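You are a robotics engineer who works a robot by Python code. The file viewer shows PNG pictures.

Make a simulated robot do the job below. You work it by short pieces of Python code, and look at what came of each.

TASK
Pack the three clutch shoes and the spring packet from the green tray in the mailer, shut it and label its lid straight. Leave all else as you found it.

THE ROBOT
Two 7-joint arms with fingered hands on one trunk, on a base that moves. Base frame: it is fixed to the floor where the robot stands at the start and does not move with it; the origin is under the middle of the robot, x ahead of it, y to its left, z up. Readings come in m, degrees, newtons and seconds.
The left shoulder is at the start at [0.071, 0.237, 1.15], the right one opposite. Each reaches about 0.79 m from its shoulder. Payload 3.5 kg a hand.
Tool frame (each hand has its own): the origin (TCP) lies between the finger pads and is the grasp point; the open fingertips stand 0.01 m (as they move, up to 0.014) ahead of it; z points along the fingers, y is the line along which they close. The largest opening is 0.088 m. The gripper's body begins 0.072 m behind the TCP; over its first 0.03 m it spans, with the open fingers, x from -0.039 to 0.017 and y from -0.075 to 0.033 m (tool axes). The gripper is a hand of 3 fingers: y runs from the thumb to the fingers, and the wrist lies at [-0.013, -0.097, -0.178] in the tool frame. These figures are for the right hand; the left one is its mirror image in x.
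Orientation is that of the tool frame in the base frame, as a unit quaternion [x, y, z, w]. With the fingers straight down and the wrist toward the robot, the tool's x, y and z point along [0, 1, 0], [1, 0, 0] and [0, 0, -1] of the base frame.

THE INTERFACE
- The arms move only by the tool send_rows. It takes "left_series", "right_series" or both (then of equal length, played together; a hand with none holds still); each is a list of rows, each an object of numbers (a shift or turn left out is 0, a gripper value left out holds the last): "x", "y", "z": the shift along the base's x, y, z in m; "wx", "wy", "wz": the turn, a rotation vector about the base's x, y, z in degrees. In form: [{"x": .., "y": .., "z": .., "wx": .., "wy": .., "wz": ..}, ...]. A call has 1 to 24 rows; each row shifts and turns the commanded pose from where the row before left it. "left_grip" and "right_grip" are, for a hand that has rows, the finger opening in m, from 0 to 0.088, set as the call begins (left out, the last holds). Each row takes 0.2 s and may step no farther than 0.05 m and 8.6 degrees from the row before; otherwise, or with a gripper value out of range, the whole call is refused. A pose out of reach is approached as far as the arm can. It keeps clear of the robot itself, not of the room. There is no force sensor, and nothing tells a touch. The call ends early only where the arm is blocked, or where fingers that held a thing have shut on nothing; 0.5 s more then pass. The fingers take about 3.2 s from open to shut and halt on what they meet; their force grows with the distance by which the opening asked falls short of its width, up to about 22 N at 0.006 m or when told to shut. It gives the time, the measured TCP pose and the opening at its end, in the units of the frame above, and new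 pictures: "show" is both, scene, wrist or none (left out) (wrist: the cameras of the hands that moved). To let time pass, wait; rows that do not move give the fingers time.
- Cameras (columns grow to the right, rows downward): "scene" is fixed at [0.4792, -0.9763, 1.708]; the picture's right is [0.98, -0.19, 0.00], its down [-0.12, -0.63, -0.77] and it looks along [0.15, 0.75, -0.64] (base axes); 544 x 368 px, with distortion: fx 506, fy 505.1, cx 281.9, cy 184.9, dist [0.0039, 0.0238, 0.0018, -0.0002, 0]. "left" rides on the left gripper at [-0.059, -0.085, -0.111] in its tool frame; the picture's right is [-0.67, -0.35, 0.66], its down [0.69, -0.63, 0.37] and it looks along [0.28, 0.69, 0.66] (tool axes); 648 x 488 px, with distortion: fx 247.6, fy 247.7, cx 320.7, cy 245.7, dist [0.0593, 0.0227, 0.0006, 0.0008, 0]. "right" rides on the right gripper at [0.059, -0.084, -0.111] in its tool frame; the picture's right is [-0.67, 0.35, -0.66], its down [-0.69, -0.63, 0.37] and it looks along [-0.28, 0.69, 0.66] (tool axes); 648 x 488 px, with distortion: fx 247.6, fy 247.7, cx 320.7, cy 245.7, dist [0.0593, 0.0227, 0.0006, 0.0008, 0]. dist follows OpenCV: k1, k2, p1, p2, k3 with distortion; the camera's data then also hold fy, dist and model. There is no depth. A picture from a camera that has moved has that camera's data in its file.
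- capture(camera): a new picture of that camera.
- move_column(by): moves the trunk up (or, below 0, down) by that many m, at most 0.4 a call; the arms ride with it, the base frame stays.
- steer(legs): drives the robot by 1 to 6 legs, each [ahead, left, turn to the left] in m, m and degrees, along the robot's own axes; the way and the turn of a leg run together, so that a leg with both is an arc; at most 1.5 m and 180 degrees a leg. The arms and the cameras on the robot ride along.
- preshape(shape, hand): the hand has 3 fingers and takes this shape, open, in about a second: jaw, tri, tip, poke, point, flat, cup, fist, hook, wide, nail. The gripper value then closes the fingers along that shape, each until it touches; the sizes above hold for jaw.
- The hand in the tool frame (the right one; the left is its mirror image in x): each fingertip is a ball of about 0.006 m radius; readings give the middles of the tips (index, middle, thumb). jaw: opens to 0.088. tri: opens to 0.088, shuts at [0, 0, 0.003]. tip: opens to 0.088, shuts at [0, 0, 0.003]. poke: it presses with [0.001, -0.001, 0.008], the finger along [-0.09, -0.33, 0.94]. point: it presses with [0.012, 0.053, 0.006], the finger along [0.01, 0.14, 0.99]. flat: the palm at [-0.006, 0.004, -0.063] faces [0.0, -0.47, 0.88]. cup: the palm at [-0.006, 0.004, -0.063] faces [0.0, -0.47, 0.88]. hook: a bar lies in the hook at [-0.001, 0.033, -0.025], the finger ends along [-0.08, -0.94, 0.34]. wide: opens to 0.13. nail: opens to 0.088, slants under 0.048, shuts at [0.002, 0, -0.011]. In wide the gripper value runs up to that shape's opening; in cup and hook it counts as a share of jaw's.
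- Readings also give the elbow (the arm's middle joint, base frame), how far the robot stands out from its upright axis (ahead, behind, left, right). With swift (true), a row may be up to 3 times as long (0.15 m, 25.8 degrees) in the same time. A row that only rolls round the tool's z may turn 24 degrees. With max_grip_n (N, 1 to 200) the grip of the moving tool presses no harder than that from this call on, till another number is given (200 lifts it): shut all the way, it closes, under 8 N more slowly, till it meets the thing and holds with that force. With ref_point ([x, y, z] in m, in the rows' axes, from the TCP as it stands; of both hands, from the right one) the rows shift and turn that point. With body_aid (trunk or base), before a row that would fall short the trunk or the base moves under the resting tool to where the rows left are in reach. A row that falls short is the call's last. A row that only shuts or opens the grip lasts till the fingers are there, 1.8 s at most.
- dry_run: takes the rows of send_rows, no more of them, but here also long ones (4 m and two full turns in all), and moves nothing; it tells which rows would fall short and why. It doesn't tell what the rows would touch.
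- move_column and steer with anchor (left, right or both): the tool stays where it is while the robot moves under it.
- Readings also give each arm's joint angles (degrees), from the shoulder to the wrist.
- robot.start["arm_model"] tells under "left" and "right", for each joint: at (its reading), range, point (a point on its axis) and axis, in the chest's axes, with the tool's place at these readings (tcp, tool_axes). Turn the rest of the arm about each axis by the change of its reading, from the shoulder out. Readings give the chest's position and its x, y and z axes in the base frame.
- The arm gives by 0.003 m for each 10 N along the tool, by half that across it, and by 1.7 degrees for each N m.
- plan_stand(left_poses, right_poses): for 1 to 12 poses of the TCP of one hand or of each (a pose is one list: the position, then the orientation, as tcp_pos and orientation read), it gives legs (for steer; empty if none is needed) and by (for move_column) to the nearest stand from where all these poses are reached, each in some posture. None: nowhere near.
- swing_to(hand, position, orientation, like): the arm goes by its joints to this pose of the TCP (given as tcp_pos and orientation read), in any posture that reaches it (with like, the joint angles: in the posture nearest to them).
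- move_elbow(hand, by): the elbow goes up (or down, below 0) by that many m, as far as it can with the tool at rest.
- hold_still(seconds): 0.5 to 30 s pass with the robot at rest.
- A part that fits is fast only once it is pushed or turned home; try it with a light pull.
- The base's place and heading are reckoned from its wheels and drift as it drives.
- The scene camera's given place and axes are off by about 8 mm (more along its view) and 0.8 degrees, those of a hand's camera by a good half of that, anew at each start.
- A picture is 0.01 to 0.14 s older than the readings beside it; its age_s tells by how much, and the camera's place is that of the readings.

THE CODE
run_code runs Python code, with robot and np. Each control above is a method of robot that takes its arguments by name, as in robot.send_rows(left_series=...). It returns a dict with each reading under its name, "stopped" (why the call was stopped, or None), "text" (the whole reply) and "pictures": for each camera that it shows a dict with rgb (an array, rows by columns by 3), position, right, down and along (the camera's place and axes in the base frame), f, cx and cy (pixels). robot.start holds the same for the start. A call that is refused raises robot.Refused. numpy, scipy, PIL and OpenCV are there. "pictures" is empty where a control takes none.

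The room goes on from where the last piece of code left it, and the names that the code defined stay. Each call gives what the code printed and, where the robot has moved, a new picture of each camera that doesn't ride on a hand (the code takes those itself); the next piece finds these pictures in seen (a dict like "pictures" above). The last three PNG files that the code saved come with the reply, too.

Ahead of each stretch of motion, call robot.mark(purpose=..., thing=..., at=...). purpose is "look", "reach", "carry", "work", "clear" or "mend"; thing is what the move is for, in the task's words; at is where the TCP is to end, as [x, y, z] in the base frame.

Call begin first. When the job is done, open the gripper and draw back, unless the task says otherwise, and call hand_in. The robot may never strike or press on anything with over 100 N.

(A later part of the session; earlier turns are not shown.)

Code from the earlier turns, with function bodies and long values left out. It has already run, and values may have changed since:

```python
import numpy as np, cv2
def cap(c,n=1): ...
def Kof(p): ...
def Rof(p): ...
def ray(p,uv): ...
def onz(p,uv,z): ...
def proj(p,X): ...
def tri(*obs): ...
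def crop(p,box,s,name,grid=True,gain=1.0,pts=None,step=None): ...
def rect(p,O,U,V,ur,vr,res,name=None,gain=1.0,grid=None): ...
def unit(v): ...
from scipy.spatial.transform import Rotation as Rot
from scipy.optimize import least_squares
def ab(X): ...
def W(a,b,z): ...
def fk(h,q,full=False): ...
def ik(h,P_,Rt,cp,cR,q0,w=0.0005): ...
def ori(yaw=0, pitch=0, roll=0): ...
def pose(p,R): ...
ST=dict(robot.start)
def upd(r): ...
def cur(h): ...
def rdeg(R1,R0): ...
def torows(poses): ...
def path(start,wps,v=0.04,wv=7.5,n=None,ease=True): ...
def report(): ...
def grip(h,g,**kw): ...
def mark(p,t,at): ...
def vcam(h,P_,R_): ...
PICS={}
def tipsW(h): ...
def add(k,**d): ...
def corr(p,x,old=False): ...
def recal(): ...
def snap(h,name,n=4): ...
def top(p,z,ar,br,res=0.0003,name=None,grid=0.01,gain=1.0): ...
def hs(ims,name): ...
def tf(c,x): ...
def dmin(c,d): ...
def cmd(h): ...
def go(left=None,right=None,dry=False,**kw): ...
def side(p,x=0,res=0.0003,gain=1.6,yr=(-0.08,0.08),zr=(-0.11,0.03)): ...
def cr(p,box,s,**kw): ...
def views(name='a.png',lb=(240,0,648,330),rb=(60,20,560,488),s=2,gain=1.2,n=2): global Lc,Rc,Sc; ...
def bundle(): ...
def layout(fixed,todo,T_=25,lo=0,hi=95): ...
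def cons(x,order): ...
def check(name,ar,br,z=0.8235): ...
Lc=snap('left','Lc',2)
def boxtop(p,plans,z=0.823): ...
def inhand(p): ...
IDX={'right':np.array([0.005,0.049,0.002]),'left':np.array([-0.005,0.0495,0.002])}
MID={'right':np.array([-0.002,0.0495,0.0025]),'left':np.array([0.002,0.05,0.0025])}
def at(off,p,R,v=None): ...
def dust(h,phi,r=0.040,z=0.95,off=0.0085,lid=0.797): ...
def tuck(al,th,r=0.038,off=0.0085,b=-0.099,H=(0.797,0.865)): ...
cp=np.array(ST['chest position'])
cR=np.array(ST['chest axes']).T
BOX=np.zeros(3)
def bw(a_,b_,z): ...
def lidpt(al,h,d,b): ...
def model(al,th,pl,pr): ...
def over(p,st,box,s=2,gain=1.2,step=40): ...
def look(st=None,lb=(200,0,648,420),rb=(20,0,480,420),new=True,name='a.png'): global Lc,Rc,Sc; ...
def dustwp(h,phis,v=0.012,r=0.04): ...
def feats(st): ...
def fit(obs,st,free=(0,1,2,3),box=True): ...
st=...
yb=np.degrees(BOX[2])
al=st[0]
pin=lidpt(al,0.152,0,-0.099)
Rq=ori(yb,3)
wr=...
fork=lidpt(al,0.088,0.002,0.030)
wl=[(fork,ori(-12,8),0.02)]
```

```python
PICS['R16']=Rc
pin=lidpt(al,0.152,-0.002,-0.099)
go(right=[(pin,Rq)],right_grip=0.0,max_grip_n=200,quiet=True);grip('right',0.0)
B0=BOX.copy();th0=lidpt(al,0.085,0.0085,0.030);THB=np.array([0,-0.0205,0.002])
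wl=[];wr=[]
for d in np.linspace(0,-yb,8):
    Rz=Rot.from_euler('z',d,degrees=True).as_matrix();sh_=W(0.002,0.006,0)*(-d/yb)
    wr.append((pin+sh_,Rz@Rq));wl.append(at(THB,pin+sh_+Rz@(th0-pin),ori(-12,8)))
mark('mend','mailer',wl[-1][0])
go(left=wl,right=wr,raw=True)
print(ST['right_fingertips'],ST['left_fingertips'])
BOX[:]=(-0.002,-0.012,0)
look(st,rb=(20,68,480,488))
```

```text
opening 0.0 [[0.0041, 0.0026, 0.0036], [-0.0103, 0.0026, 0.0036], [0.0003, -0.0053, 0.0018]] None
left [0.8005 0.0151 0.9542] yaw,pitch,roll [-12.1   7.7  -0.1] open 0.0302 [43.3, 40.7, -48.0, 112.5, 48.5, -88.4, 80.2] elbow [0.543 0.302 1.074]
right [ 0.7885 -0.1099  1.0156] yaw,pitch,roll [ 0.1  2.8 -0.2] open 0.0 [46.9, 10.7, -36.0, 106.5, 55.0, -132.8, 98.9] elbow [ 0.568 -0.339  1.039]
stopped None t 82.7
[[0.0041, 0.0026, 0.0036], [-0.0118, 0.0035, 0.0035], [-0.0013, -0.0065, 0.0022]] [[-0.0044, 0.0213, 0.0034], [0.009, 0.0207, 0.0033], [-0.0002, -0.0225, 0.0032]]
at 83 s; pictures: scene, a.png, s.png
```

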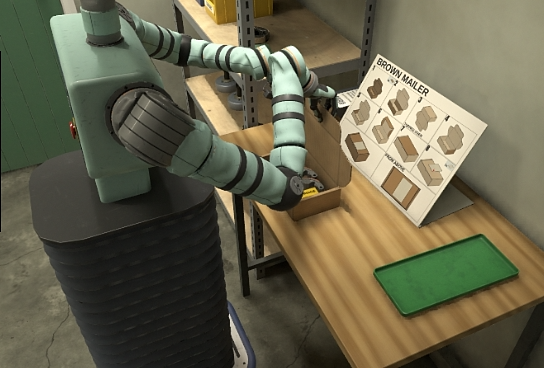

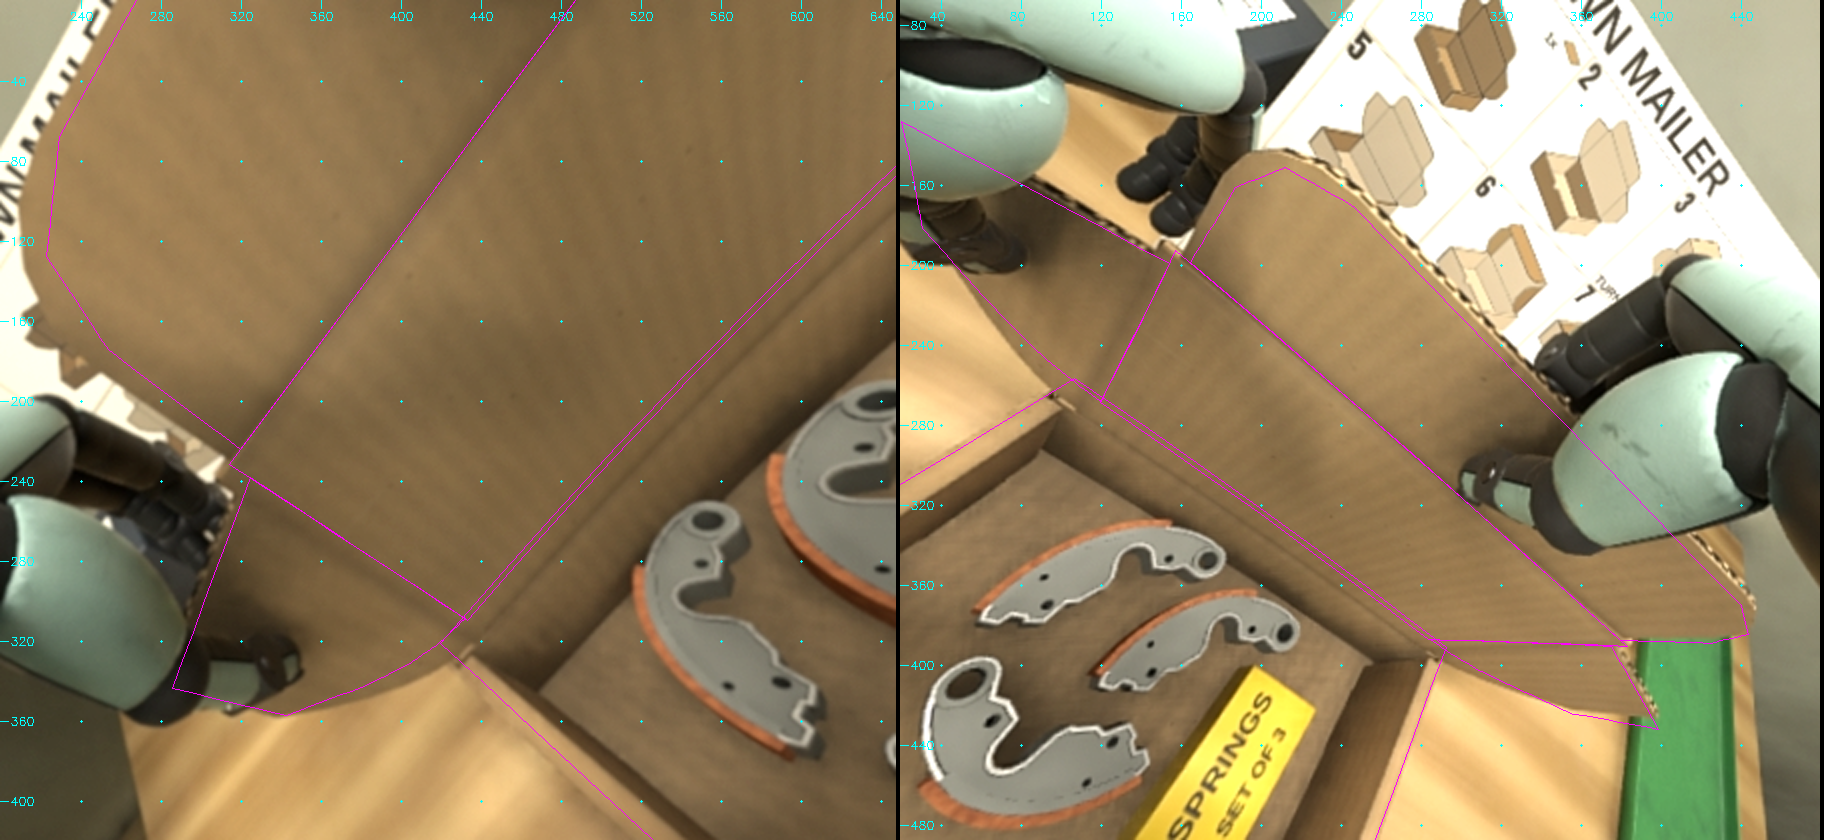

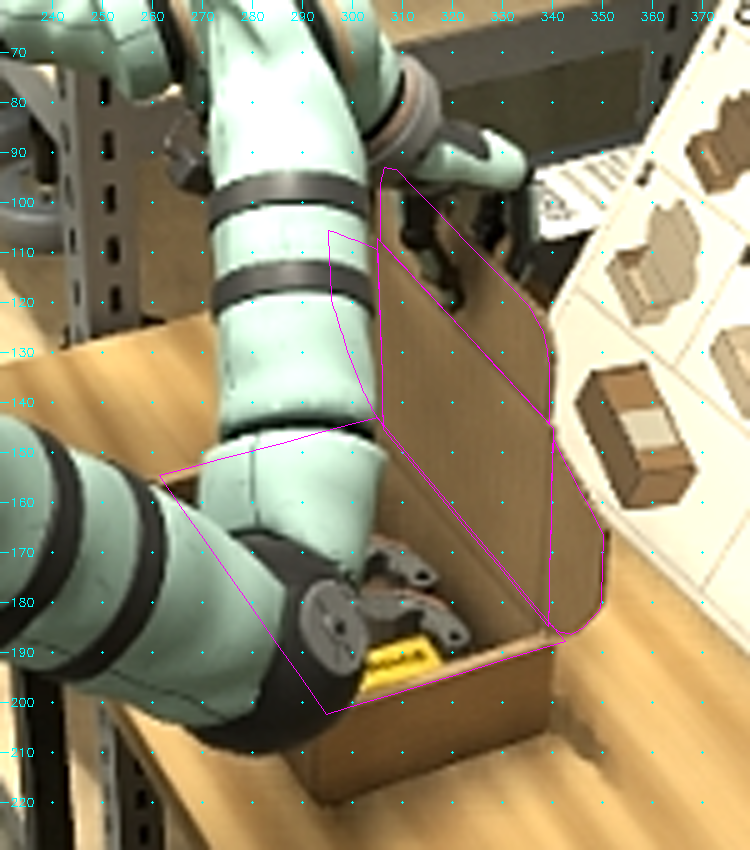

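```python
st=fit([(Sc,'FRb',(295,220.5)),(Sc,'BR',(340.5,187)),(Sc,'BRb',(339.5,205.5)),(Sc,'dR',(351.3,165)),(Rc,'lidL',(150,188)),(Rc,'BL',(95,263)),(Rc,'BR',(290,396)),(Lc,'BL',(427,332)),(Lc,'lidL',(311,240))],st,free=(0,3))
P_,R_=cmd('right')
def dpt(h,al,phi,r=0.044,hh=0.085,off=0.0085):
    s=-1 if h=='right' else 1;f=np.radians(phi);c=-0.195 if h=='right' else -0.003
    return lidpt(al,hh,r*np.sin(f)-off*np.cos(f),c+s*(r*np.cos(f)+off*np.sin(f)))
def dustwp(h,al,phis,v=0.011,r=0.044,hh=0.083):
    s=-1 if h=='left' else 1
    return [at(IDX[h],dpt(h,al,f,r,hh),ori(s*(12+f*0.1),8+f*0.06),v) for f in phis]
wl=dustwp('left',st[0],[-8],v=0.004)
mark('work','mailer: left side flap of the lid',wl[-1][0])
print(ab(P_))
go(left=wl,right=[(P_-[0,0,0.006],R_)],left_grip=0.088)
print(ST['right_fingertips'],ST['left_fingertips'])
look(st,rb=(20,68,480,488))
```

```text
box shift [-0.0085 -0.0104] turn 1.1 lid,tuck,L,R [0.4 0.  3.9 0.7] res [2.2 0.6 0.8 0.2 1.6 3.7 1.7 1.2 2.4]
[ 0.7876 -0.1099  1.0169]
left [0.7525 0.0447 0.9424] yaw,pitch,roll [-11.    7.3  -0.1] open 0.0829 [36.1, 47.4, -47.8, 123.2, 46.8, -90.2, 84.7] elbow [0.508 0.334 1.072]
right [ 0.7875 -0.111   1.0153] yaw,pitch,roll [-0.1  3.1 -0.2] open 0.0 [48.5, 13.1, -38.3, 106.4, 57.0, -131.4, 101.2] elbow [ 0.575 -0.347  1.046]
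stopped None t 86.3
[[0.0038, 0.0029, 0.0033], [-0.0088, 0.003, 0.0037], [-0.0001, -0.0063, 0.0012]] [[-0.0067, 0.0518, 0.0015], [0.0088, 0.0506, 0.0039], [0.0009, -0.0505, 0.0011]]
at 86 s; pictures: scene, a.png, s.png
```

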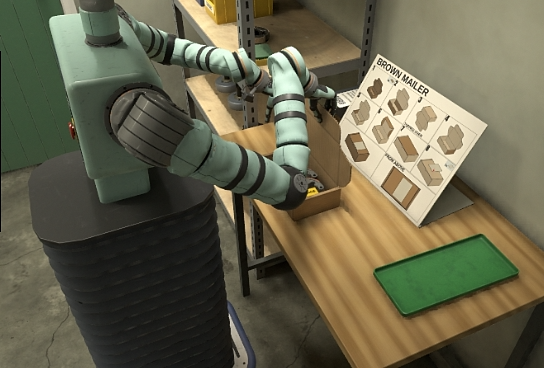

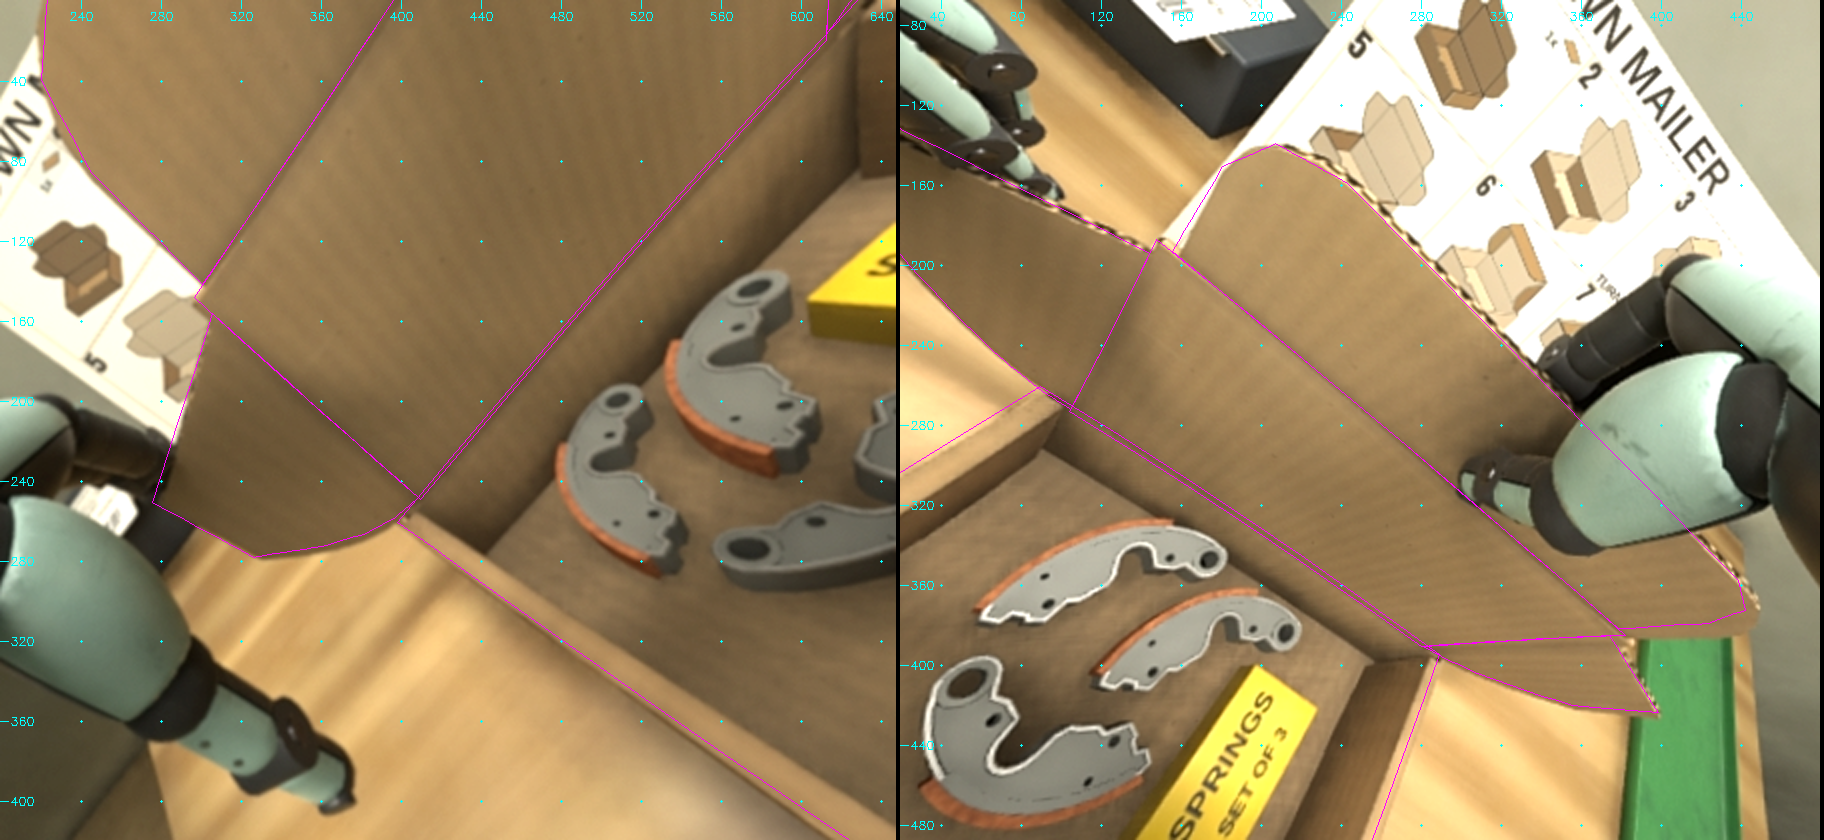

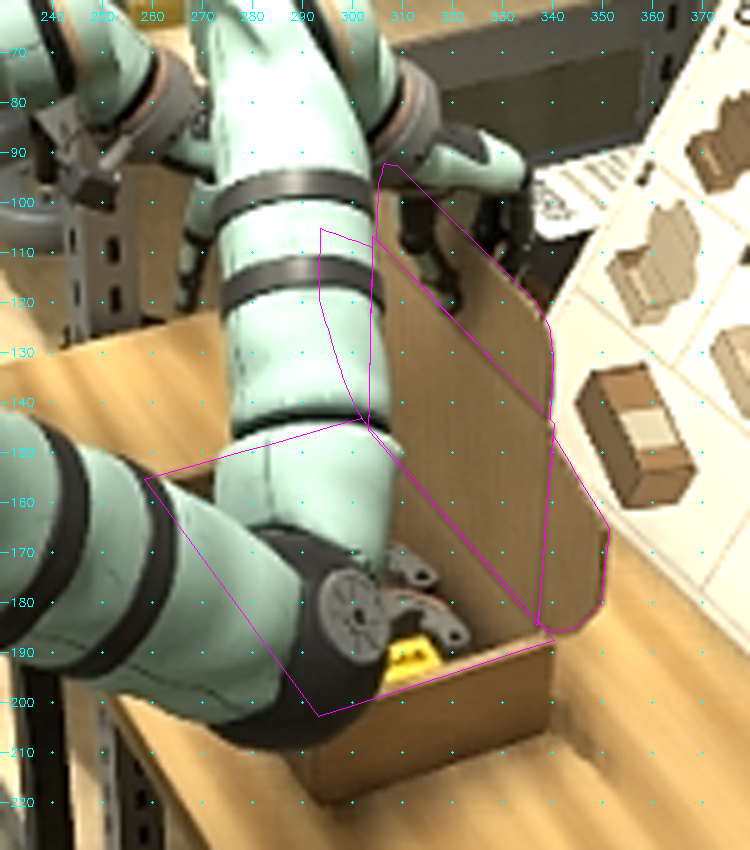

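```python
go(left=dustwp('left',st[0],[0,15,30,45]))
print(ST['right_fingertips'],ST['left_fingertips'])
look((st[0],0,45,0),rb=(20,68,480,488))
```

```text
left [0.7143 0.0427 0.9413] yaw,pitch,roll [-16.1  10.5   0. ] open 0.08 [30.6, 50.7, -48.6, 131.0, 40.4, -86.0, 82.5] elbow [0.48  0.351 1.069]
right [ 0.7876 -0.1109  1.0153] yaw,pitch,roll [-0.   2.8 -0.2] open 0.0 [48.5, 13.1, -38.2, 106.3, 57.0, -131.5, 101.2] elbow [ 0.573 -0.349  1.047]
stopped None t 87.7
[[0.0038, 0.0029, 0.0033], [-0.0088, 0.003, 0.0037], [-0.0001, -0.0063, 0.0012]] [[-0.0045, 0.0482, 0.0016], [0.0088, 0.0506, 0.0039], [0.0009, -0.0505, 0.0011]]
at 88 s; pictures: scene, a.png, s.png
```

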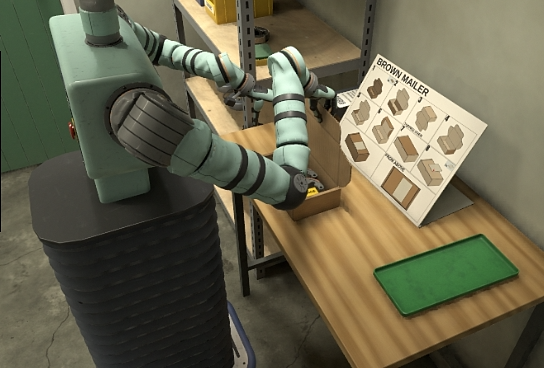

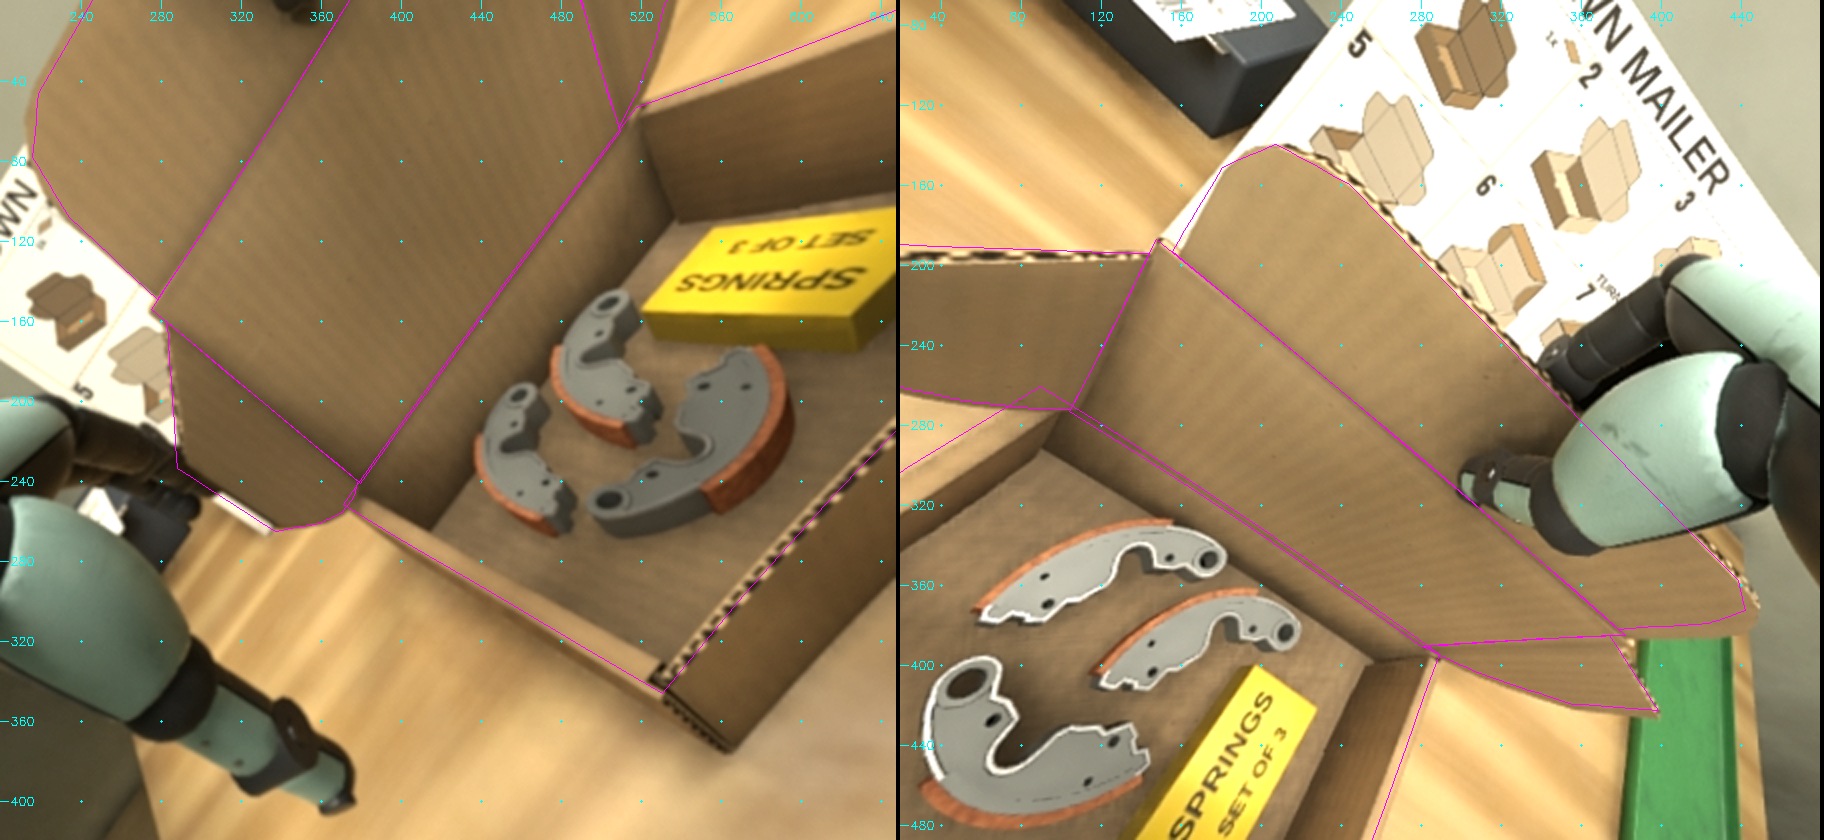

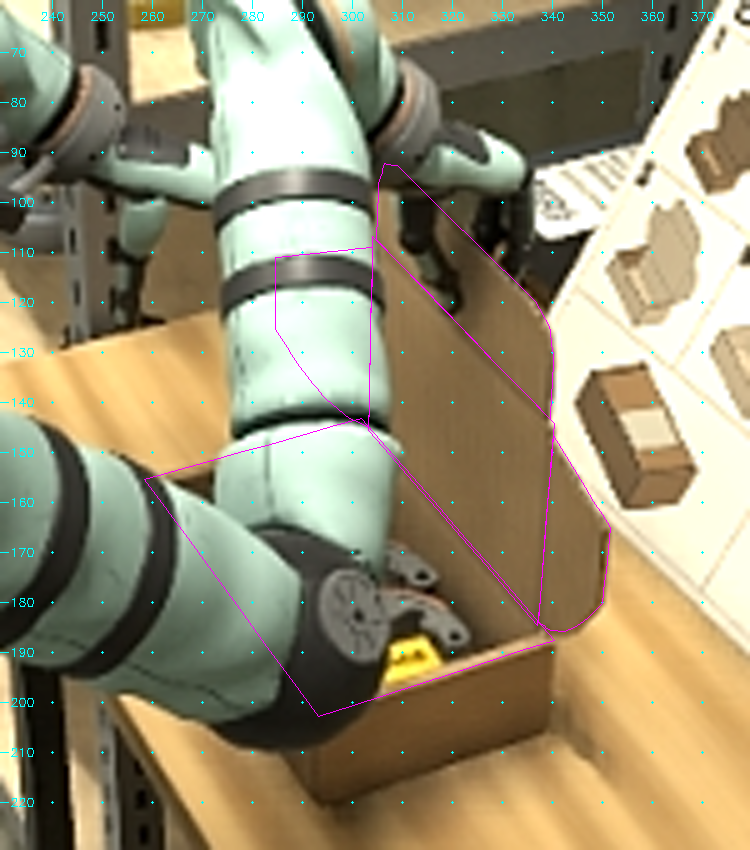

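```python
wl=dustwp('left',st[0],[60,75,90,105,120],r=0.042)
go(left=wl,dry=True)
go(left=wl)
print(ST['right_fingertips'],ST['left_fingertips'])
look((st[0],0,120,0),rb=(0,68,460,488))
```

```text
6 rows; every row is in reach
left fingertips at the last pose, as now bent (base frame): [[0.727, 0.144, 0.944], [0.74, 0.156, 0.947], [0.643, 0.165, 0.924]]
left [ 0.7059 -0.0028  0.938 ] yaw,pitch,roll [-23.8  15.    0.1] open 0.0791 [30.6, 45.9, -52.9, 130.5, 31.7, -80.3, 77.5] elbow [0.483 0.336 1.049]
right [ 0.7878 -0.1108  1.0153] yaw,pitch,roll [-0.   3.2 -0.1] open 0.0 [48.5, 13.1, -38.2, 106.3, 57.0, -131.3, 101.1] elbow [ 0.575 -0.353  1.047]
stopped None t 91.8
[[0.0038, 0.0029, 0.0033], [-0.0088, 0.003, 0.0037], [-0.0008, -0.0063, 0.0019]] [[-0.0035, 0.0379, 0.004], [0.0088, 0.0506, 0.0039], [0.0009, -0.0505, 0.0011]]
at 92 s; pictures: scene, a.png, s.png
```

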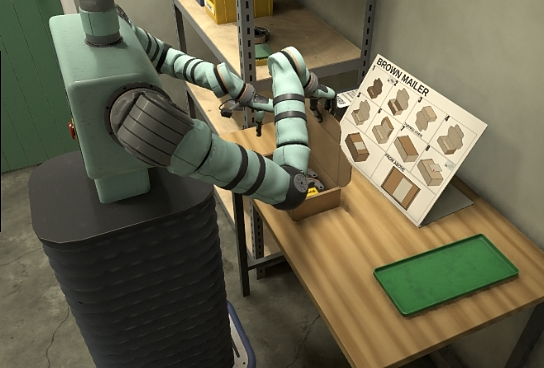

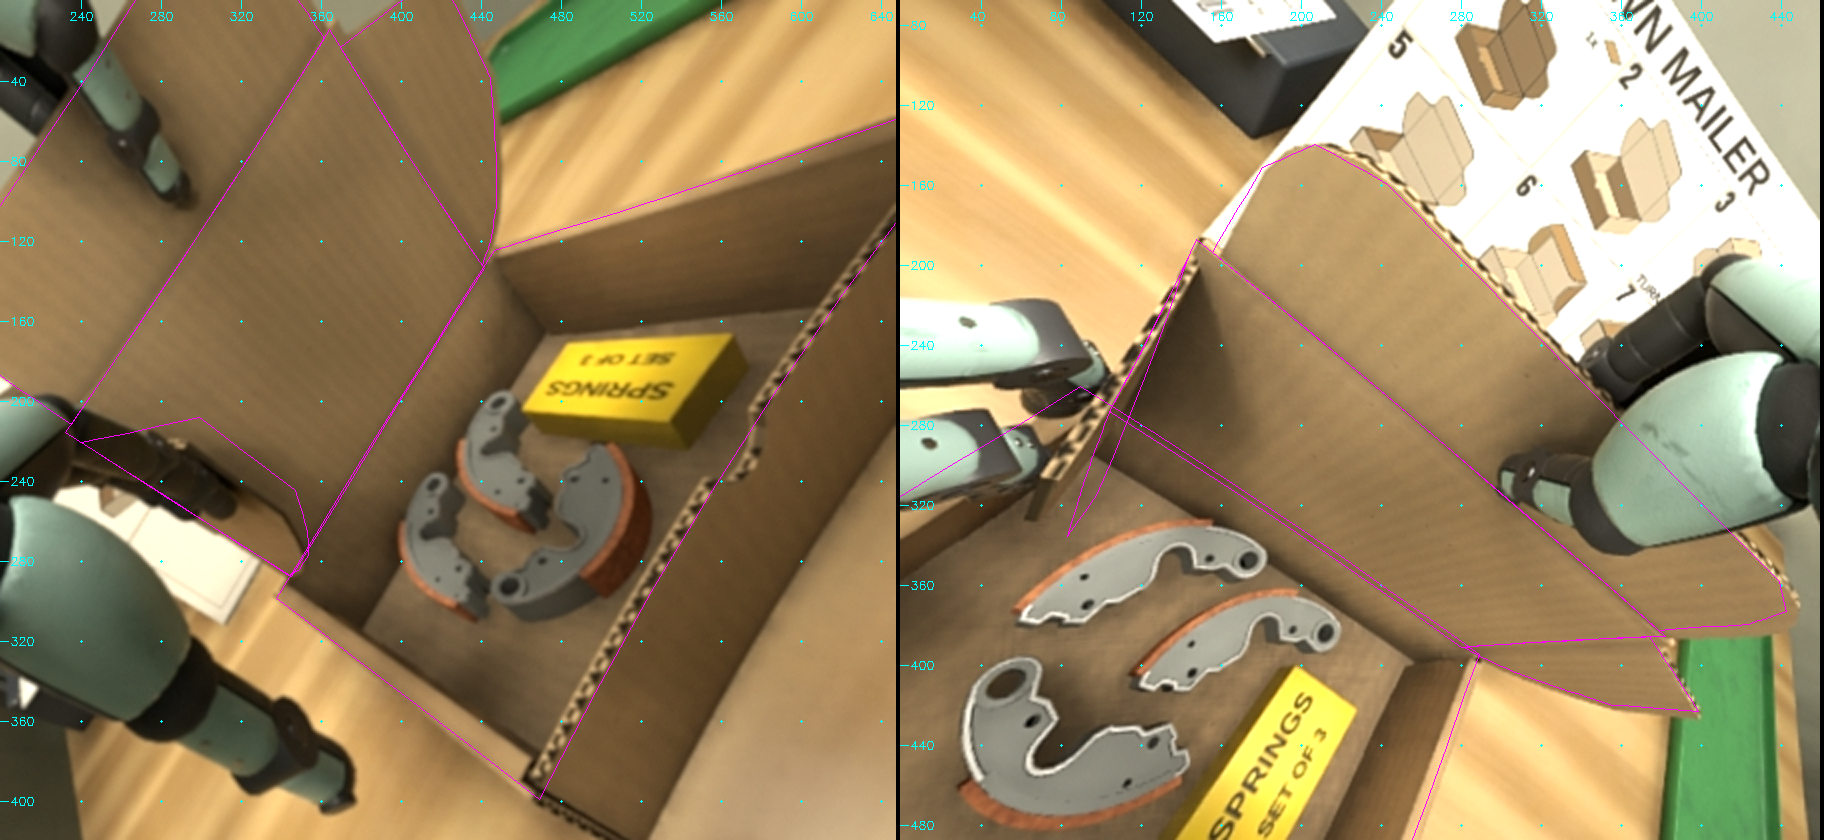

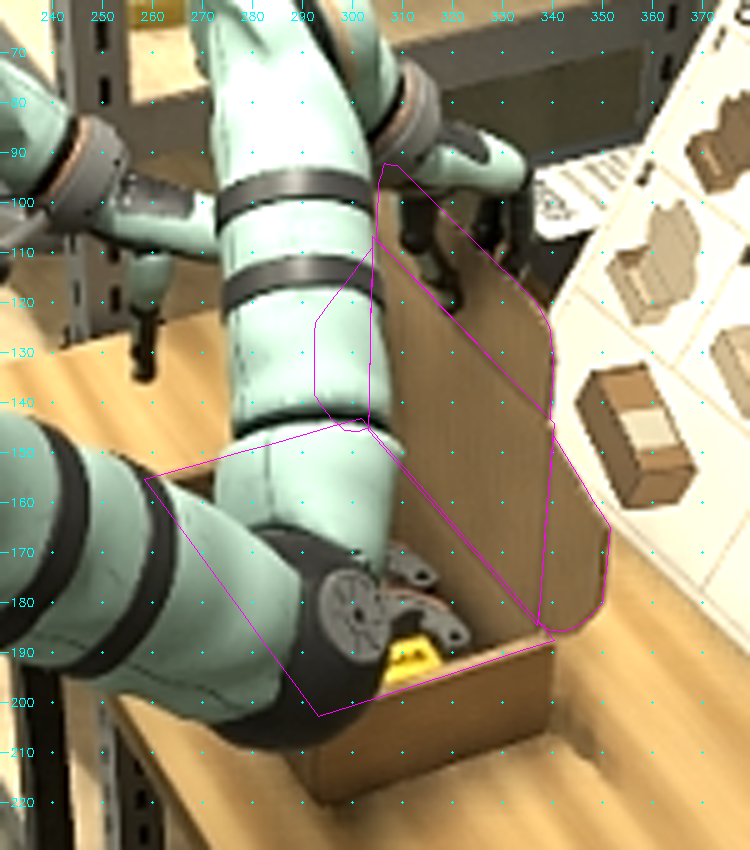

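```python
s1=fit([(Rc,'dL',(66,310)),(Rc,'dL2',(65,327))],(st[0],0,110,0),free=(2,),box=False)
go(left=dustwp('left',st[0],[105,90,78],r=0.040),quiet=True)
print(ST['right_fingertips'],ST['left_fingertips'])
look((st[0],0,90,0),rb=(0,68,460,488))
```

```text
box shift [-0.0085 -0.0104] turn 1.1 lid,tuck,L,R [  0.4   0.  110.8   0. ] res [ 2.7 10.1]
[[0.0038, 0.0029, 0.0033], [-0.0088, 0.003, 0.0037], [-0.0008, -0.0063, 0.0019]] [[-0.0045, 0.0414, 0.0045], [0.0088, 0.0506, 0.0039], [0.0009, -0.0505, 0.0011]]
at 96 s; pictures: scene, a.png, s.png
```

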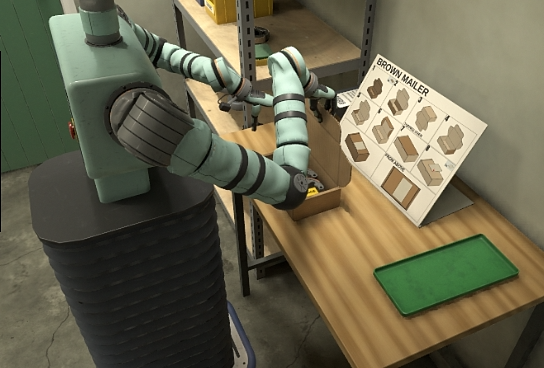

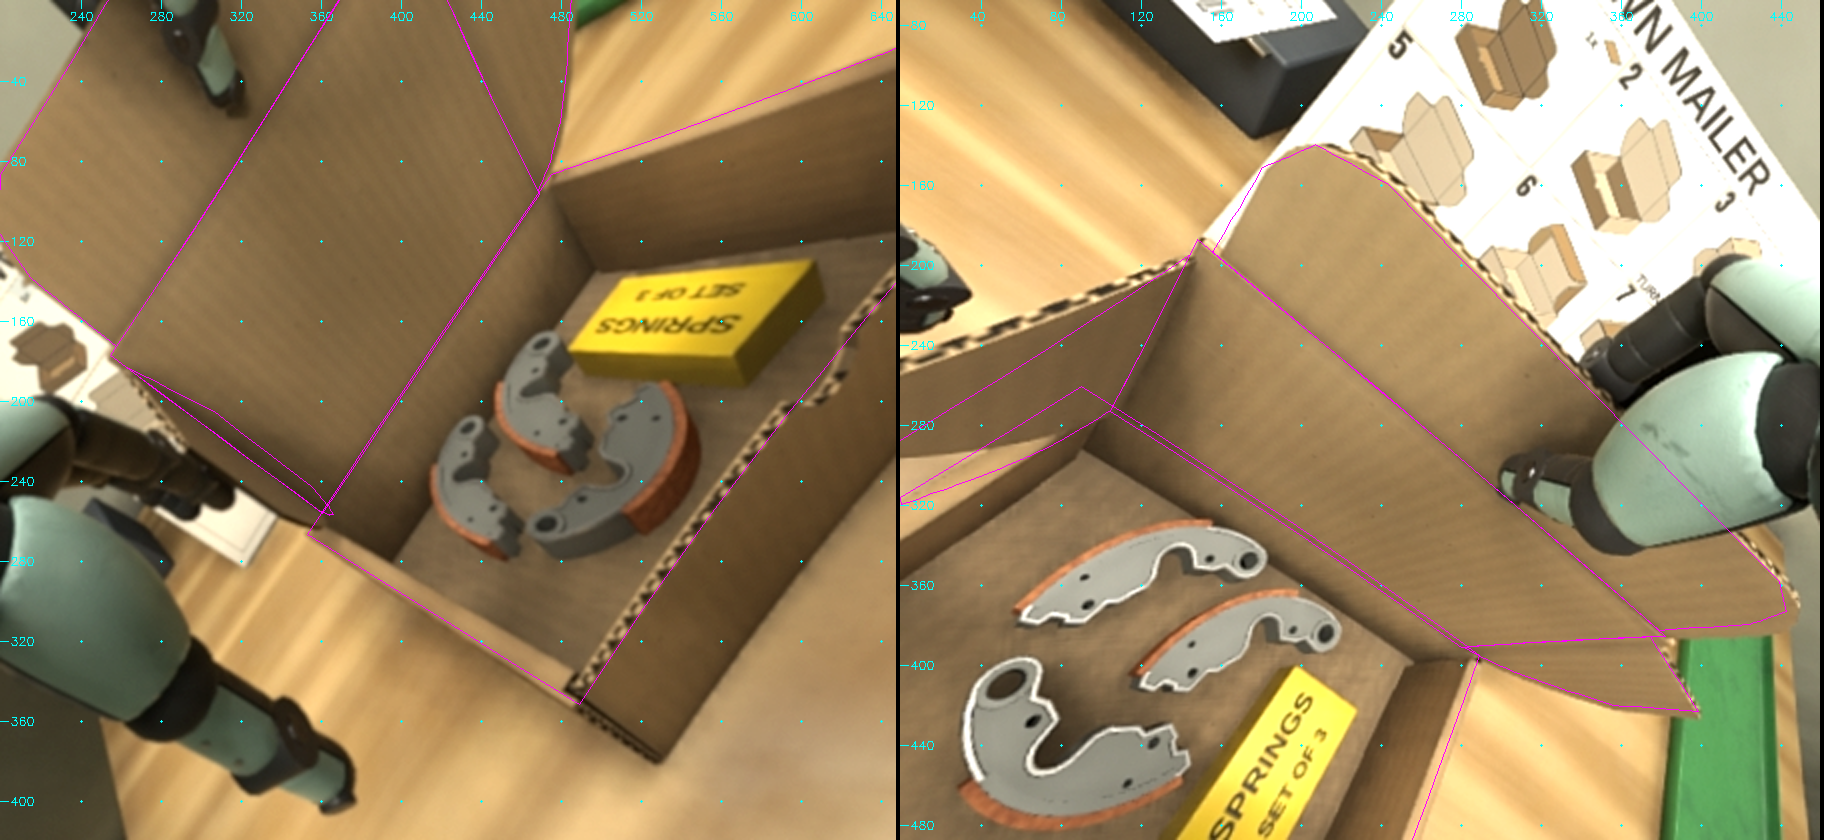

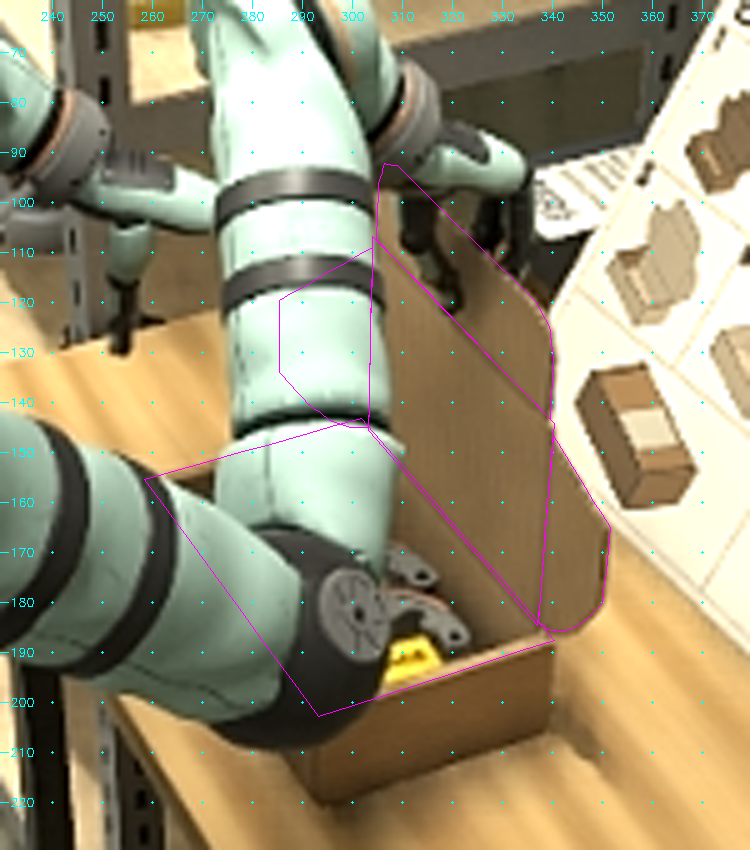

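```python
go(left=dustwp('left',st[0],[60,42],r=0.042),quiet=True)
print(ST['right_fingertips'],ST['left_fingertips'])
look((st[0],0,60,0),rb=(0,68,460,488))
```

```text
[[0.0038, 0.0029, 0.0033], [-0.0088, 0.003, 0.0037], [-0.0008, -0.0063, 0.0019]] [[-0.0052, 0.05, 0.0015], [0.0088, 0.0506, 0.0039], [0.0002, -0.0511, 0.0007]]
at 99 s; pictures: scene, a.png, s.png
```

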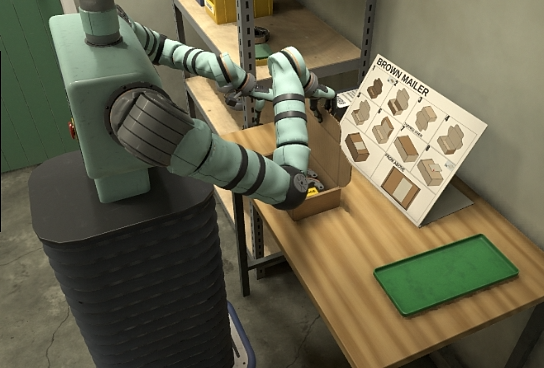

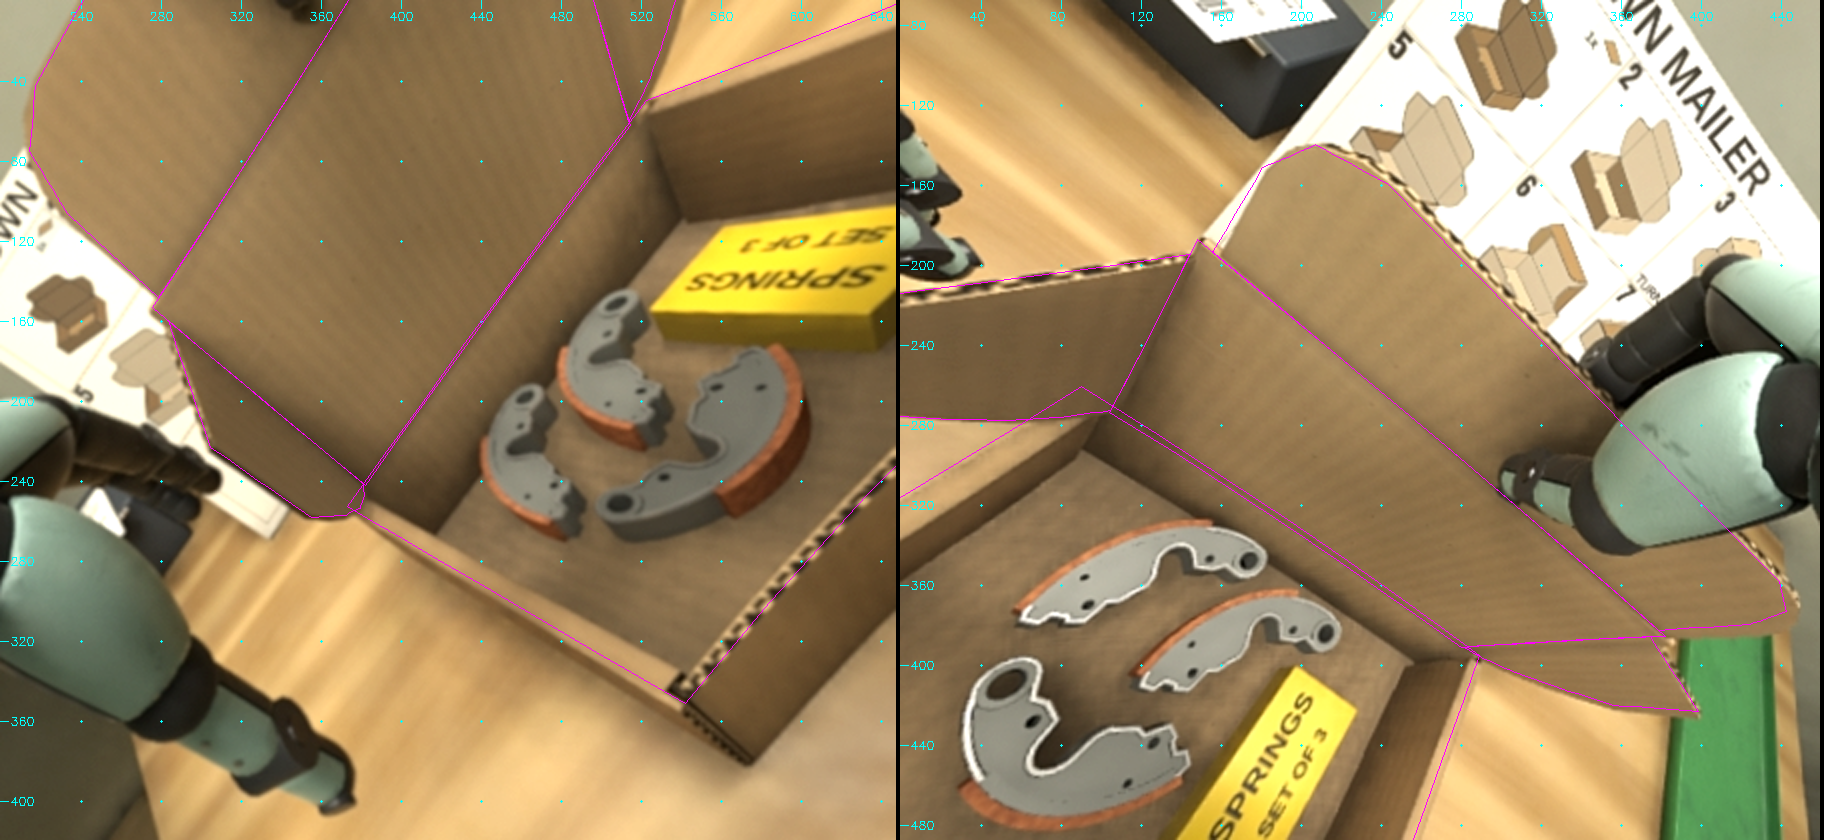

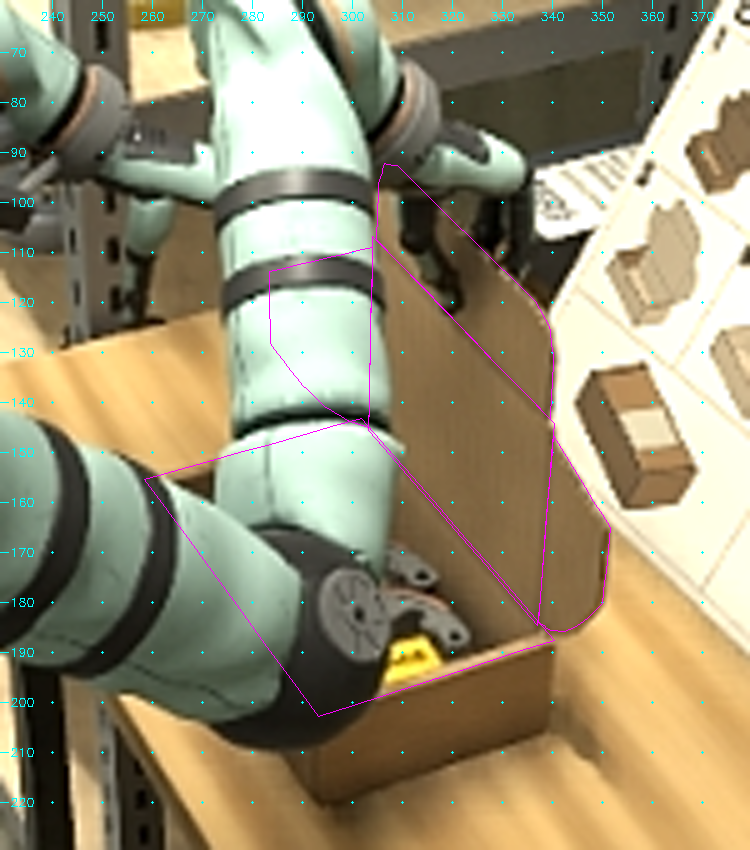

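```python
BEAK=np.array([(0.005,0.006,0.003,.006),(0.006,0.018,-0.003,.007),(0.007,0.029,-0.020,.008),(-0.009,0.006,0.003,.006),(-0.010,0.019,-0.003,.007),(-0.012,0.033,-0.020,.008),(0,-0.007,0.003,.006),(0,-0.016,-0.009,.008)])
def beak(h,al,phi,R,r=0.040,hh=0.072,v=0.011,gap=0):
    S_=BEAK*([-1,1,1,1] if h=='left' else 1);p0=dpt(h,al,phi,r,hh,0);n=unit(dpt(h,al,phi,r,hh,0.01)-p0);u=unit(dpt(h,al,phi,r+0.01,hh,0)-p0)
    C=S_[:,:3]@R.T;d=C@n-S_[:,3];w=np.exp(-(d-d.min())/0.002);w/=w.sum()
    return (p0+n*(0.0015+gap-d.min())-u*(w@(C@u)),R,v)
Rb=ori(-48,45)
w1=[(W(0.725,0.052,0.94),ori(-35,30),0.003),beak('left',st[0],50,Rb,v=0.003)]
w2=[beak('left',st[0],f,Rb) for f in (65,80,95,110,125,138)]
print([ab(w[0]) for w in w1+w2])
go(left=w1+w2,dry=True);print(ik('left',w1[-1][0],Rb,cp,cR,np.array(ST['left_joint angles'])))
```

```text
[array([0.725, 0.052, 0.94 ]), array([0.7613, 0.0305, 0.9368]), array([0.753 , 0.0229, 0.9368]), array([0.7473, 0.014 , 0.9367]), array([0.7441, 0.004 , 0.9367]), array([ 0.7429, -0.0071,  0.9367]), array([ 0.7409, -0.0212,  0.9367]), array([ 0.7402, -0.0338,  0.9367])]
26 rows; every row is in reach
left fingertips at the last pose, as now bent (base frame): [[0.756, 0.108, 0.971], [0.765, 0.119, 0.969], [0.699, 0.154, 0.9]]
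(array([ 20.5785,  53.4827, -45.221 , 107.7701,   2.3223,   2.1521,
        45.7934]), np.float64(5.459168549967264e-06), array([0.3385, 0.4591, 1.0589]))
at 101 s; pictures: scene
```

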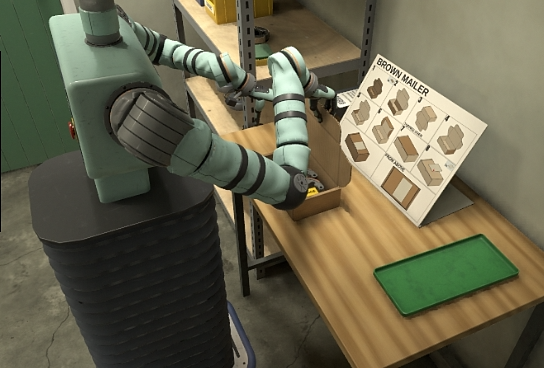

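```python
Rb=ori(-42,35)
w1=[(W(0.735,0.048,0.94),ori(-30,22),0.0035),beak('left',st[0],50,Rb,v=0.0035)]
w2=[beak('left',st[0],f,Rb) for f in (65,80,95,110,125,138)]
mark('work','mailer: left side flap of the lid',w2[-1][0])
go(left=w1+w2,left_grip=0.0,max_grip_n=200)
print(ST['right_fingertips'],ST['left_fingertips'])
look((st[0],0,138,0),rb=(0,68,460,488))
```

```text
left [ 0.7347 -0.0312  0.9373] yaw,pitch,roll [-41.7  34.9   0. ] open 0.0 [24.6, 47.1, -50.9, 119.6, 8.8, -32.6, 56.2] elbow [0.453 0.341 1.044]
right [ 0.7878 -0.1107  1.0153] yaw,pitch,roll [-0.   3.2 -0.1] open 0.0 [48.4, 13.2, -38.4, 106.2, 56.8, -131.0, 101.0] elbow [ 0.576 -0.349  1.046]
stopped None t 105.8
[[0.0038, 0.0029, 0.0033], [-0.0088, 0.003, 0.0037], [-0.0008, -0.0063, 0.0019]] [[-0.0059, 0.0019, 0.0017], [0.0084, 0.0006, 0.0027], [0.0, -0.0064, 0.0016]]
at 106 s; pictures: scene, a.png, s.png
```

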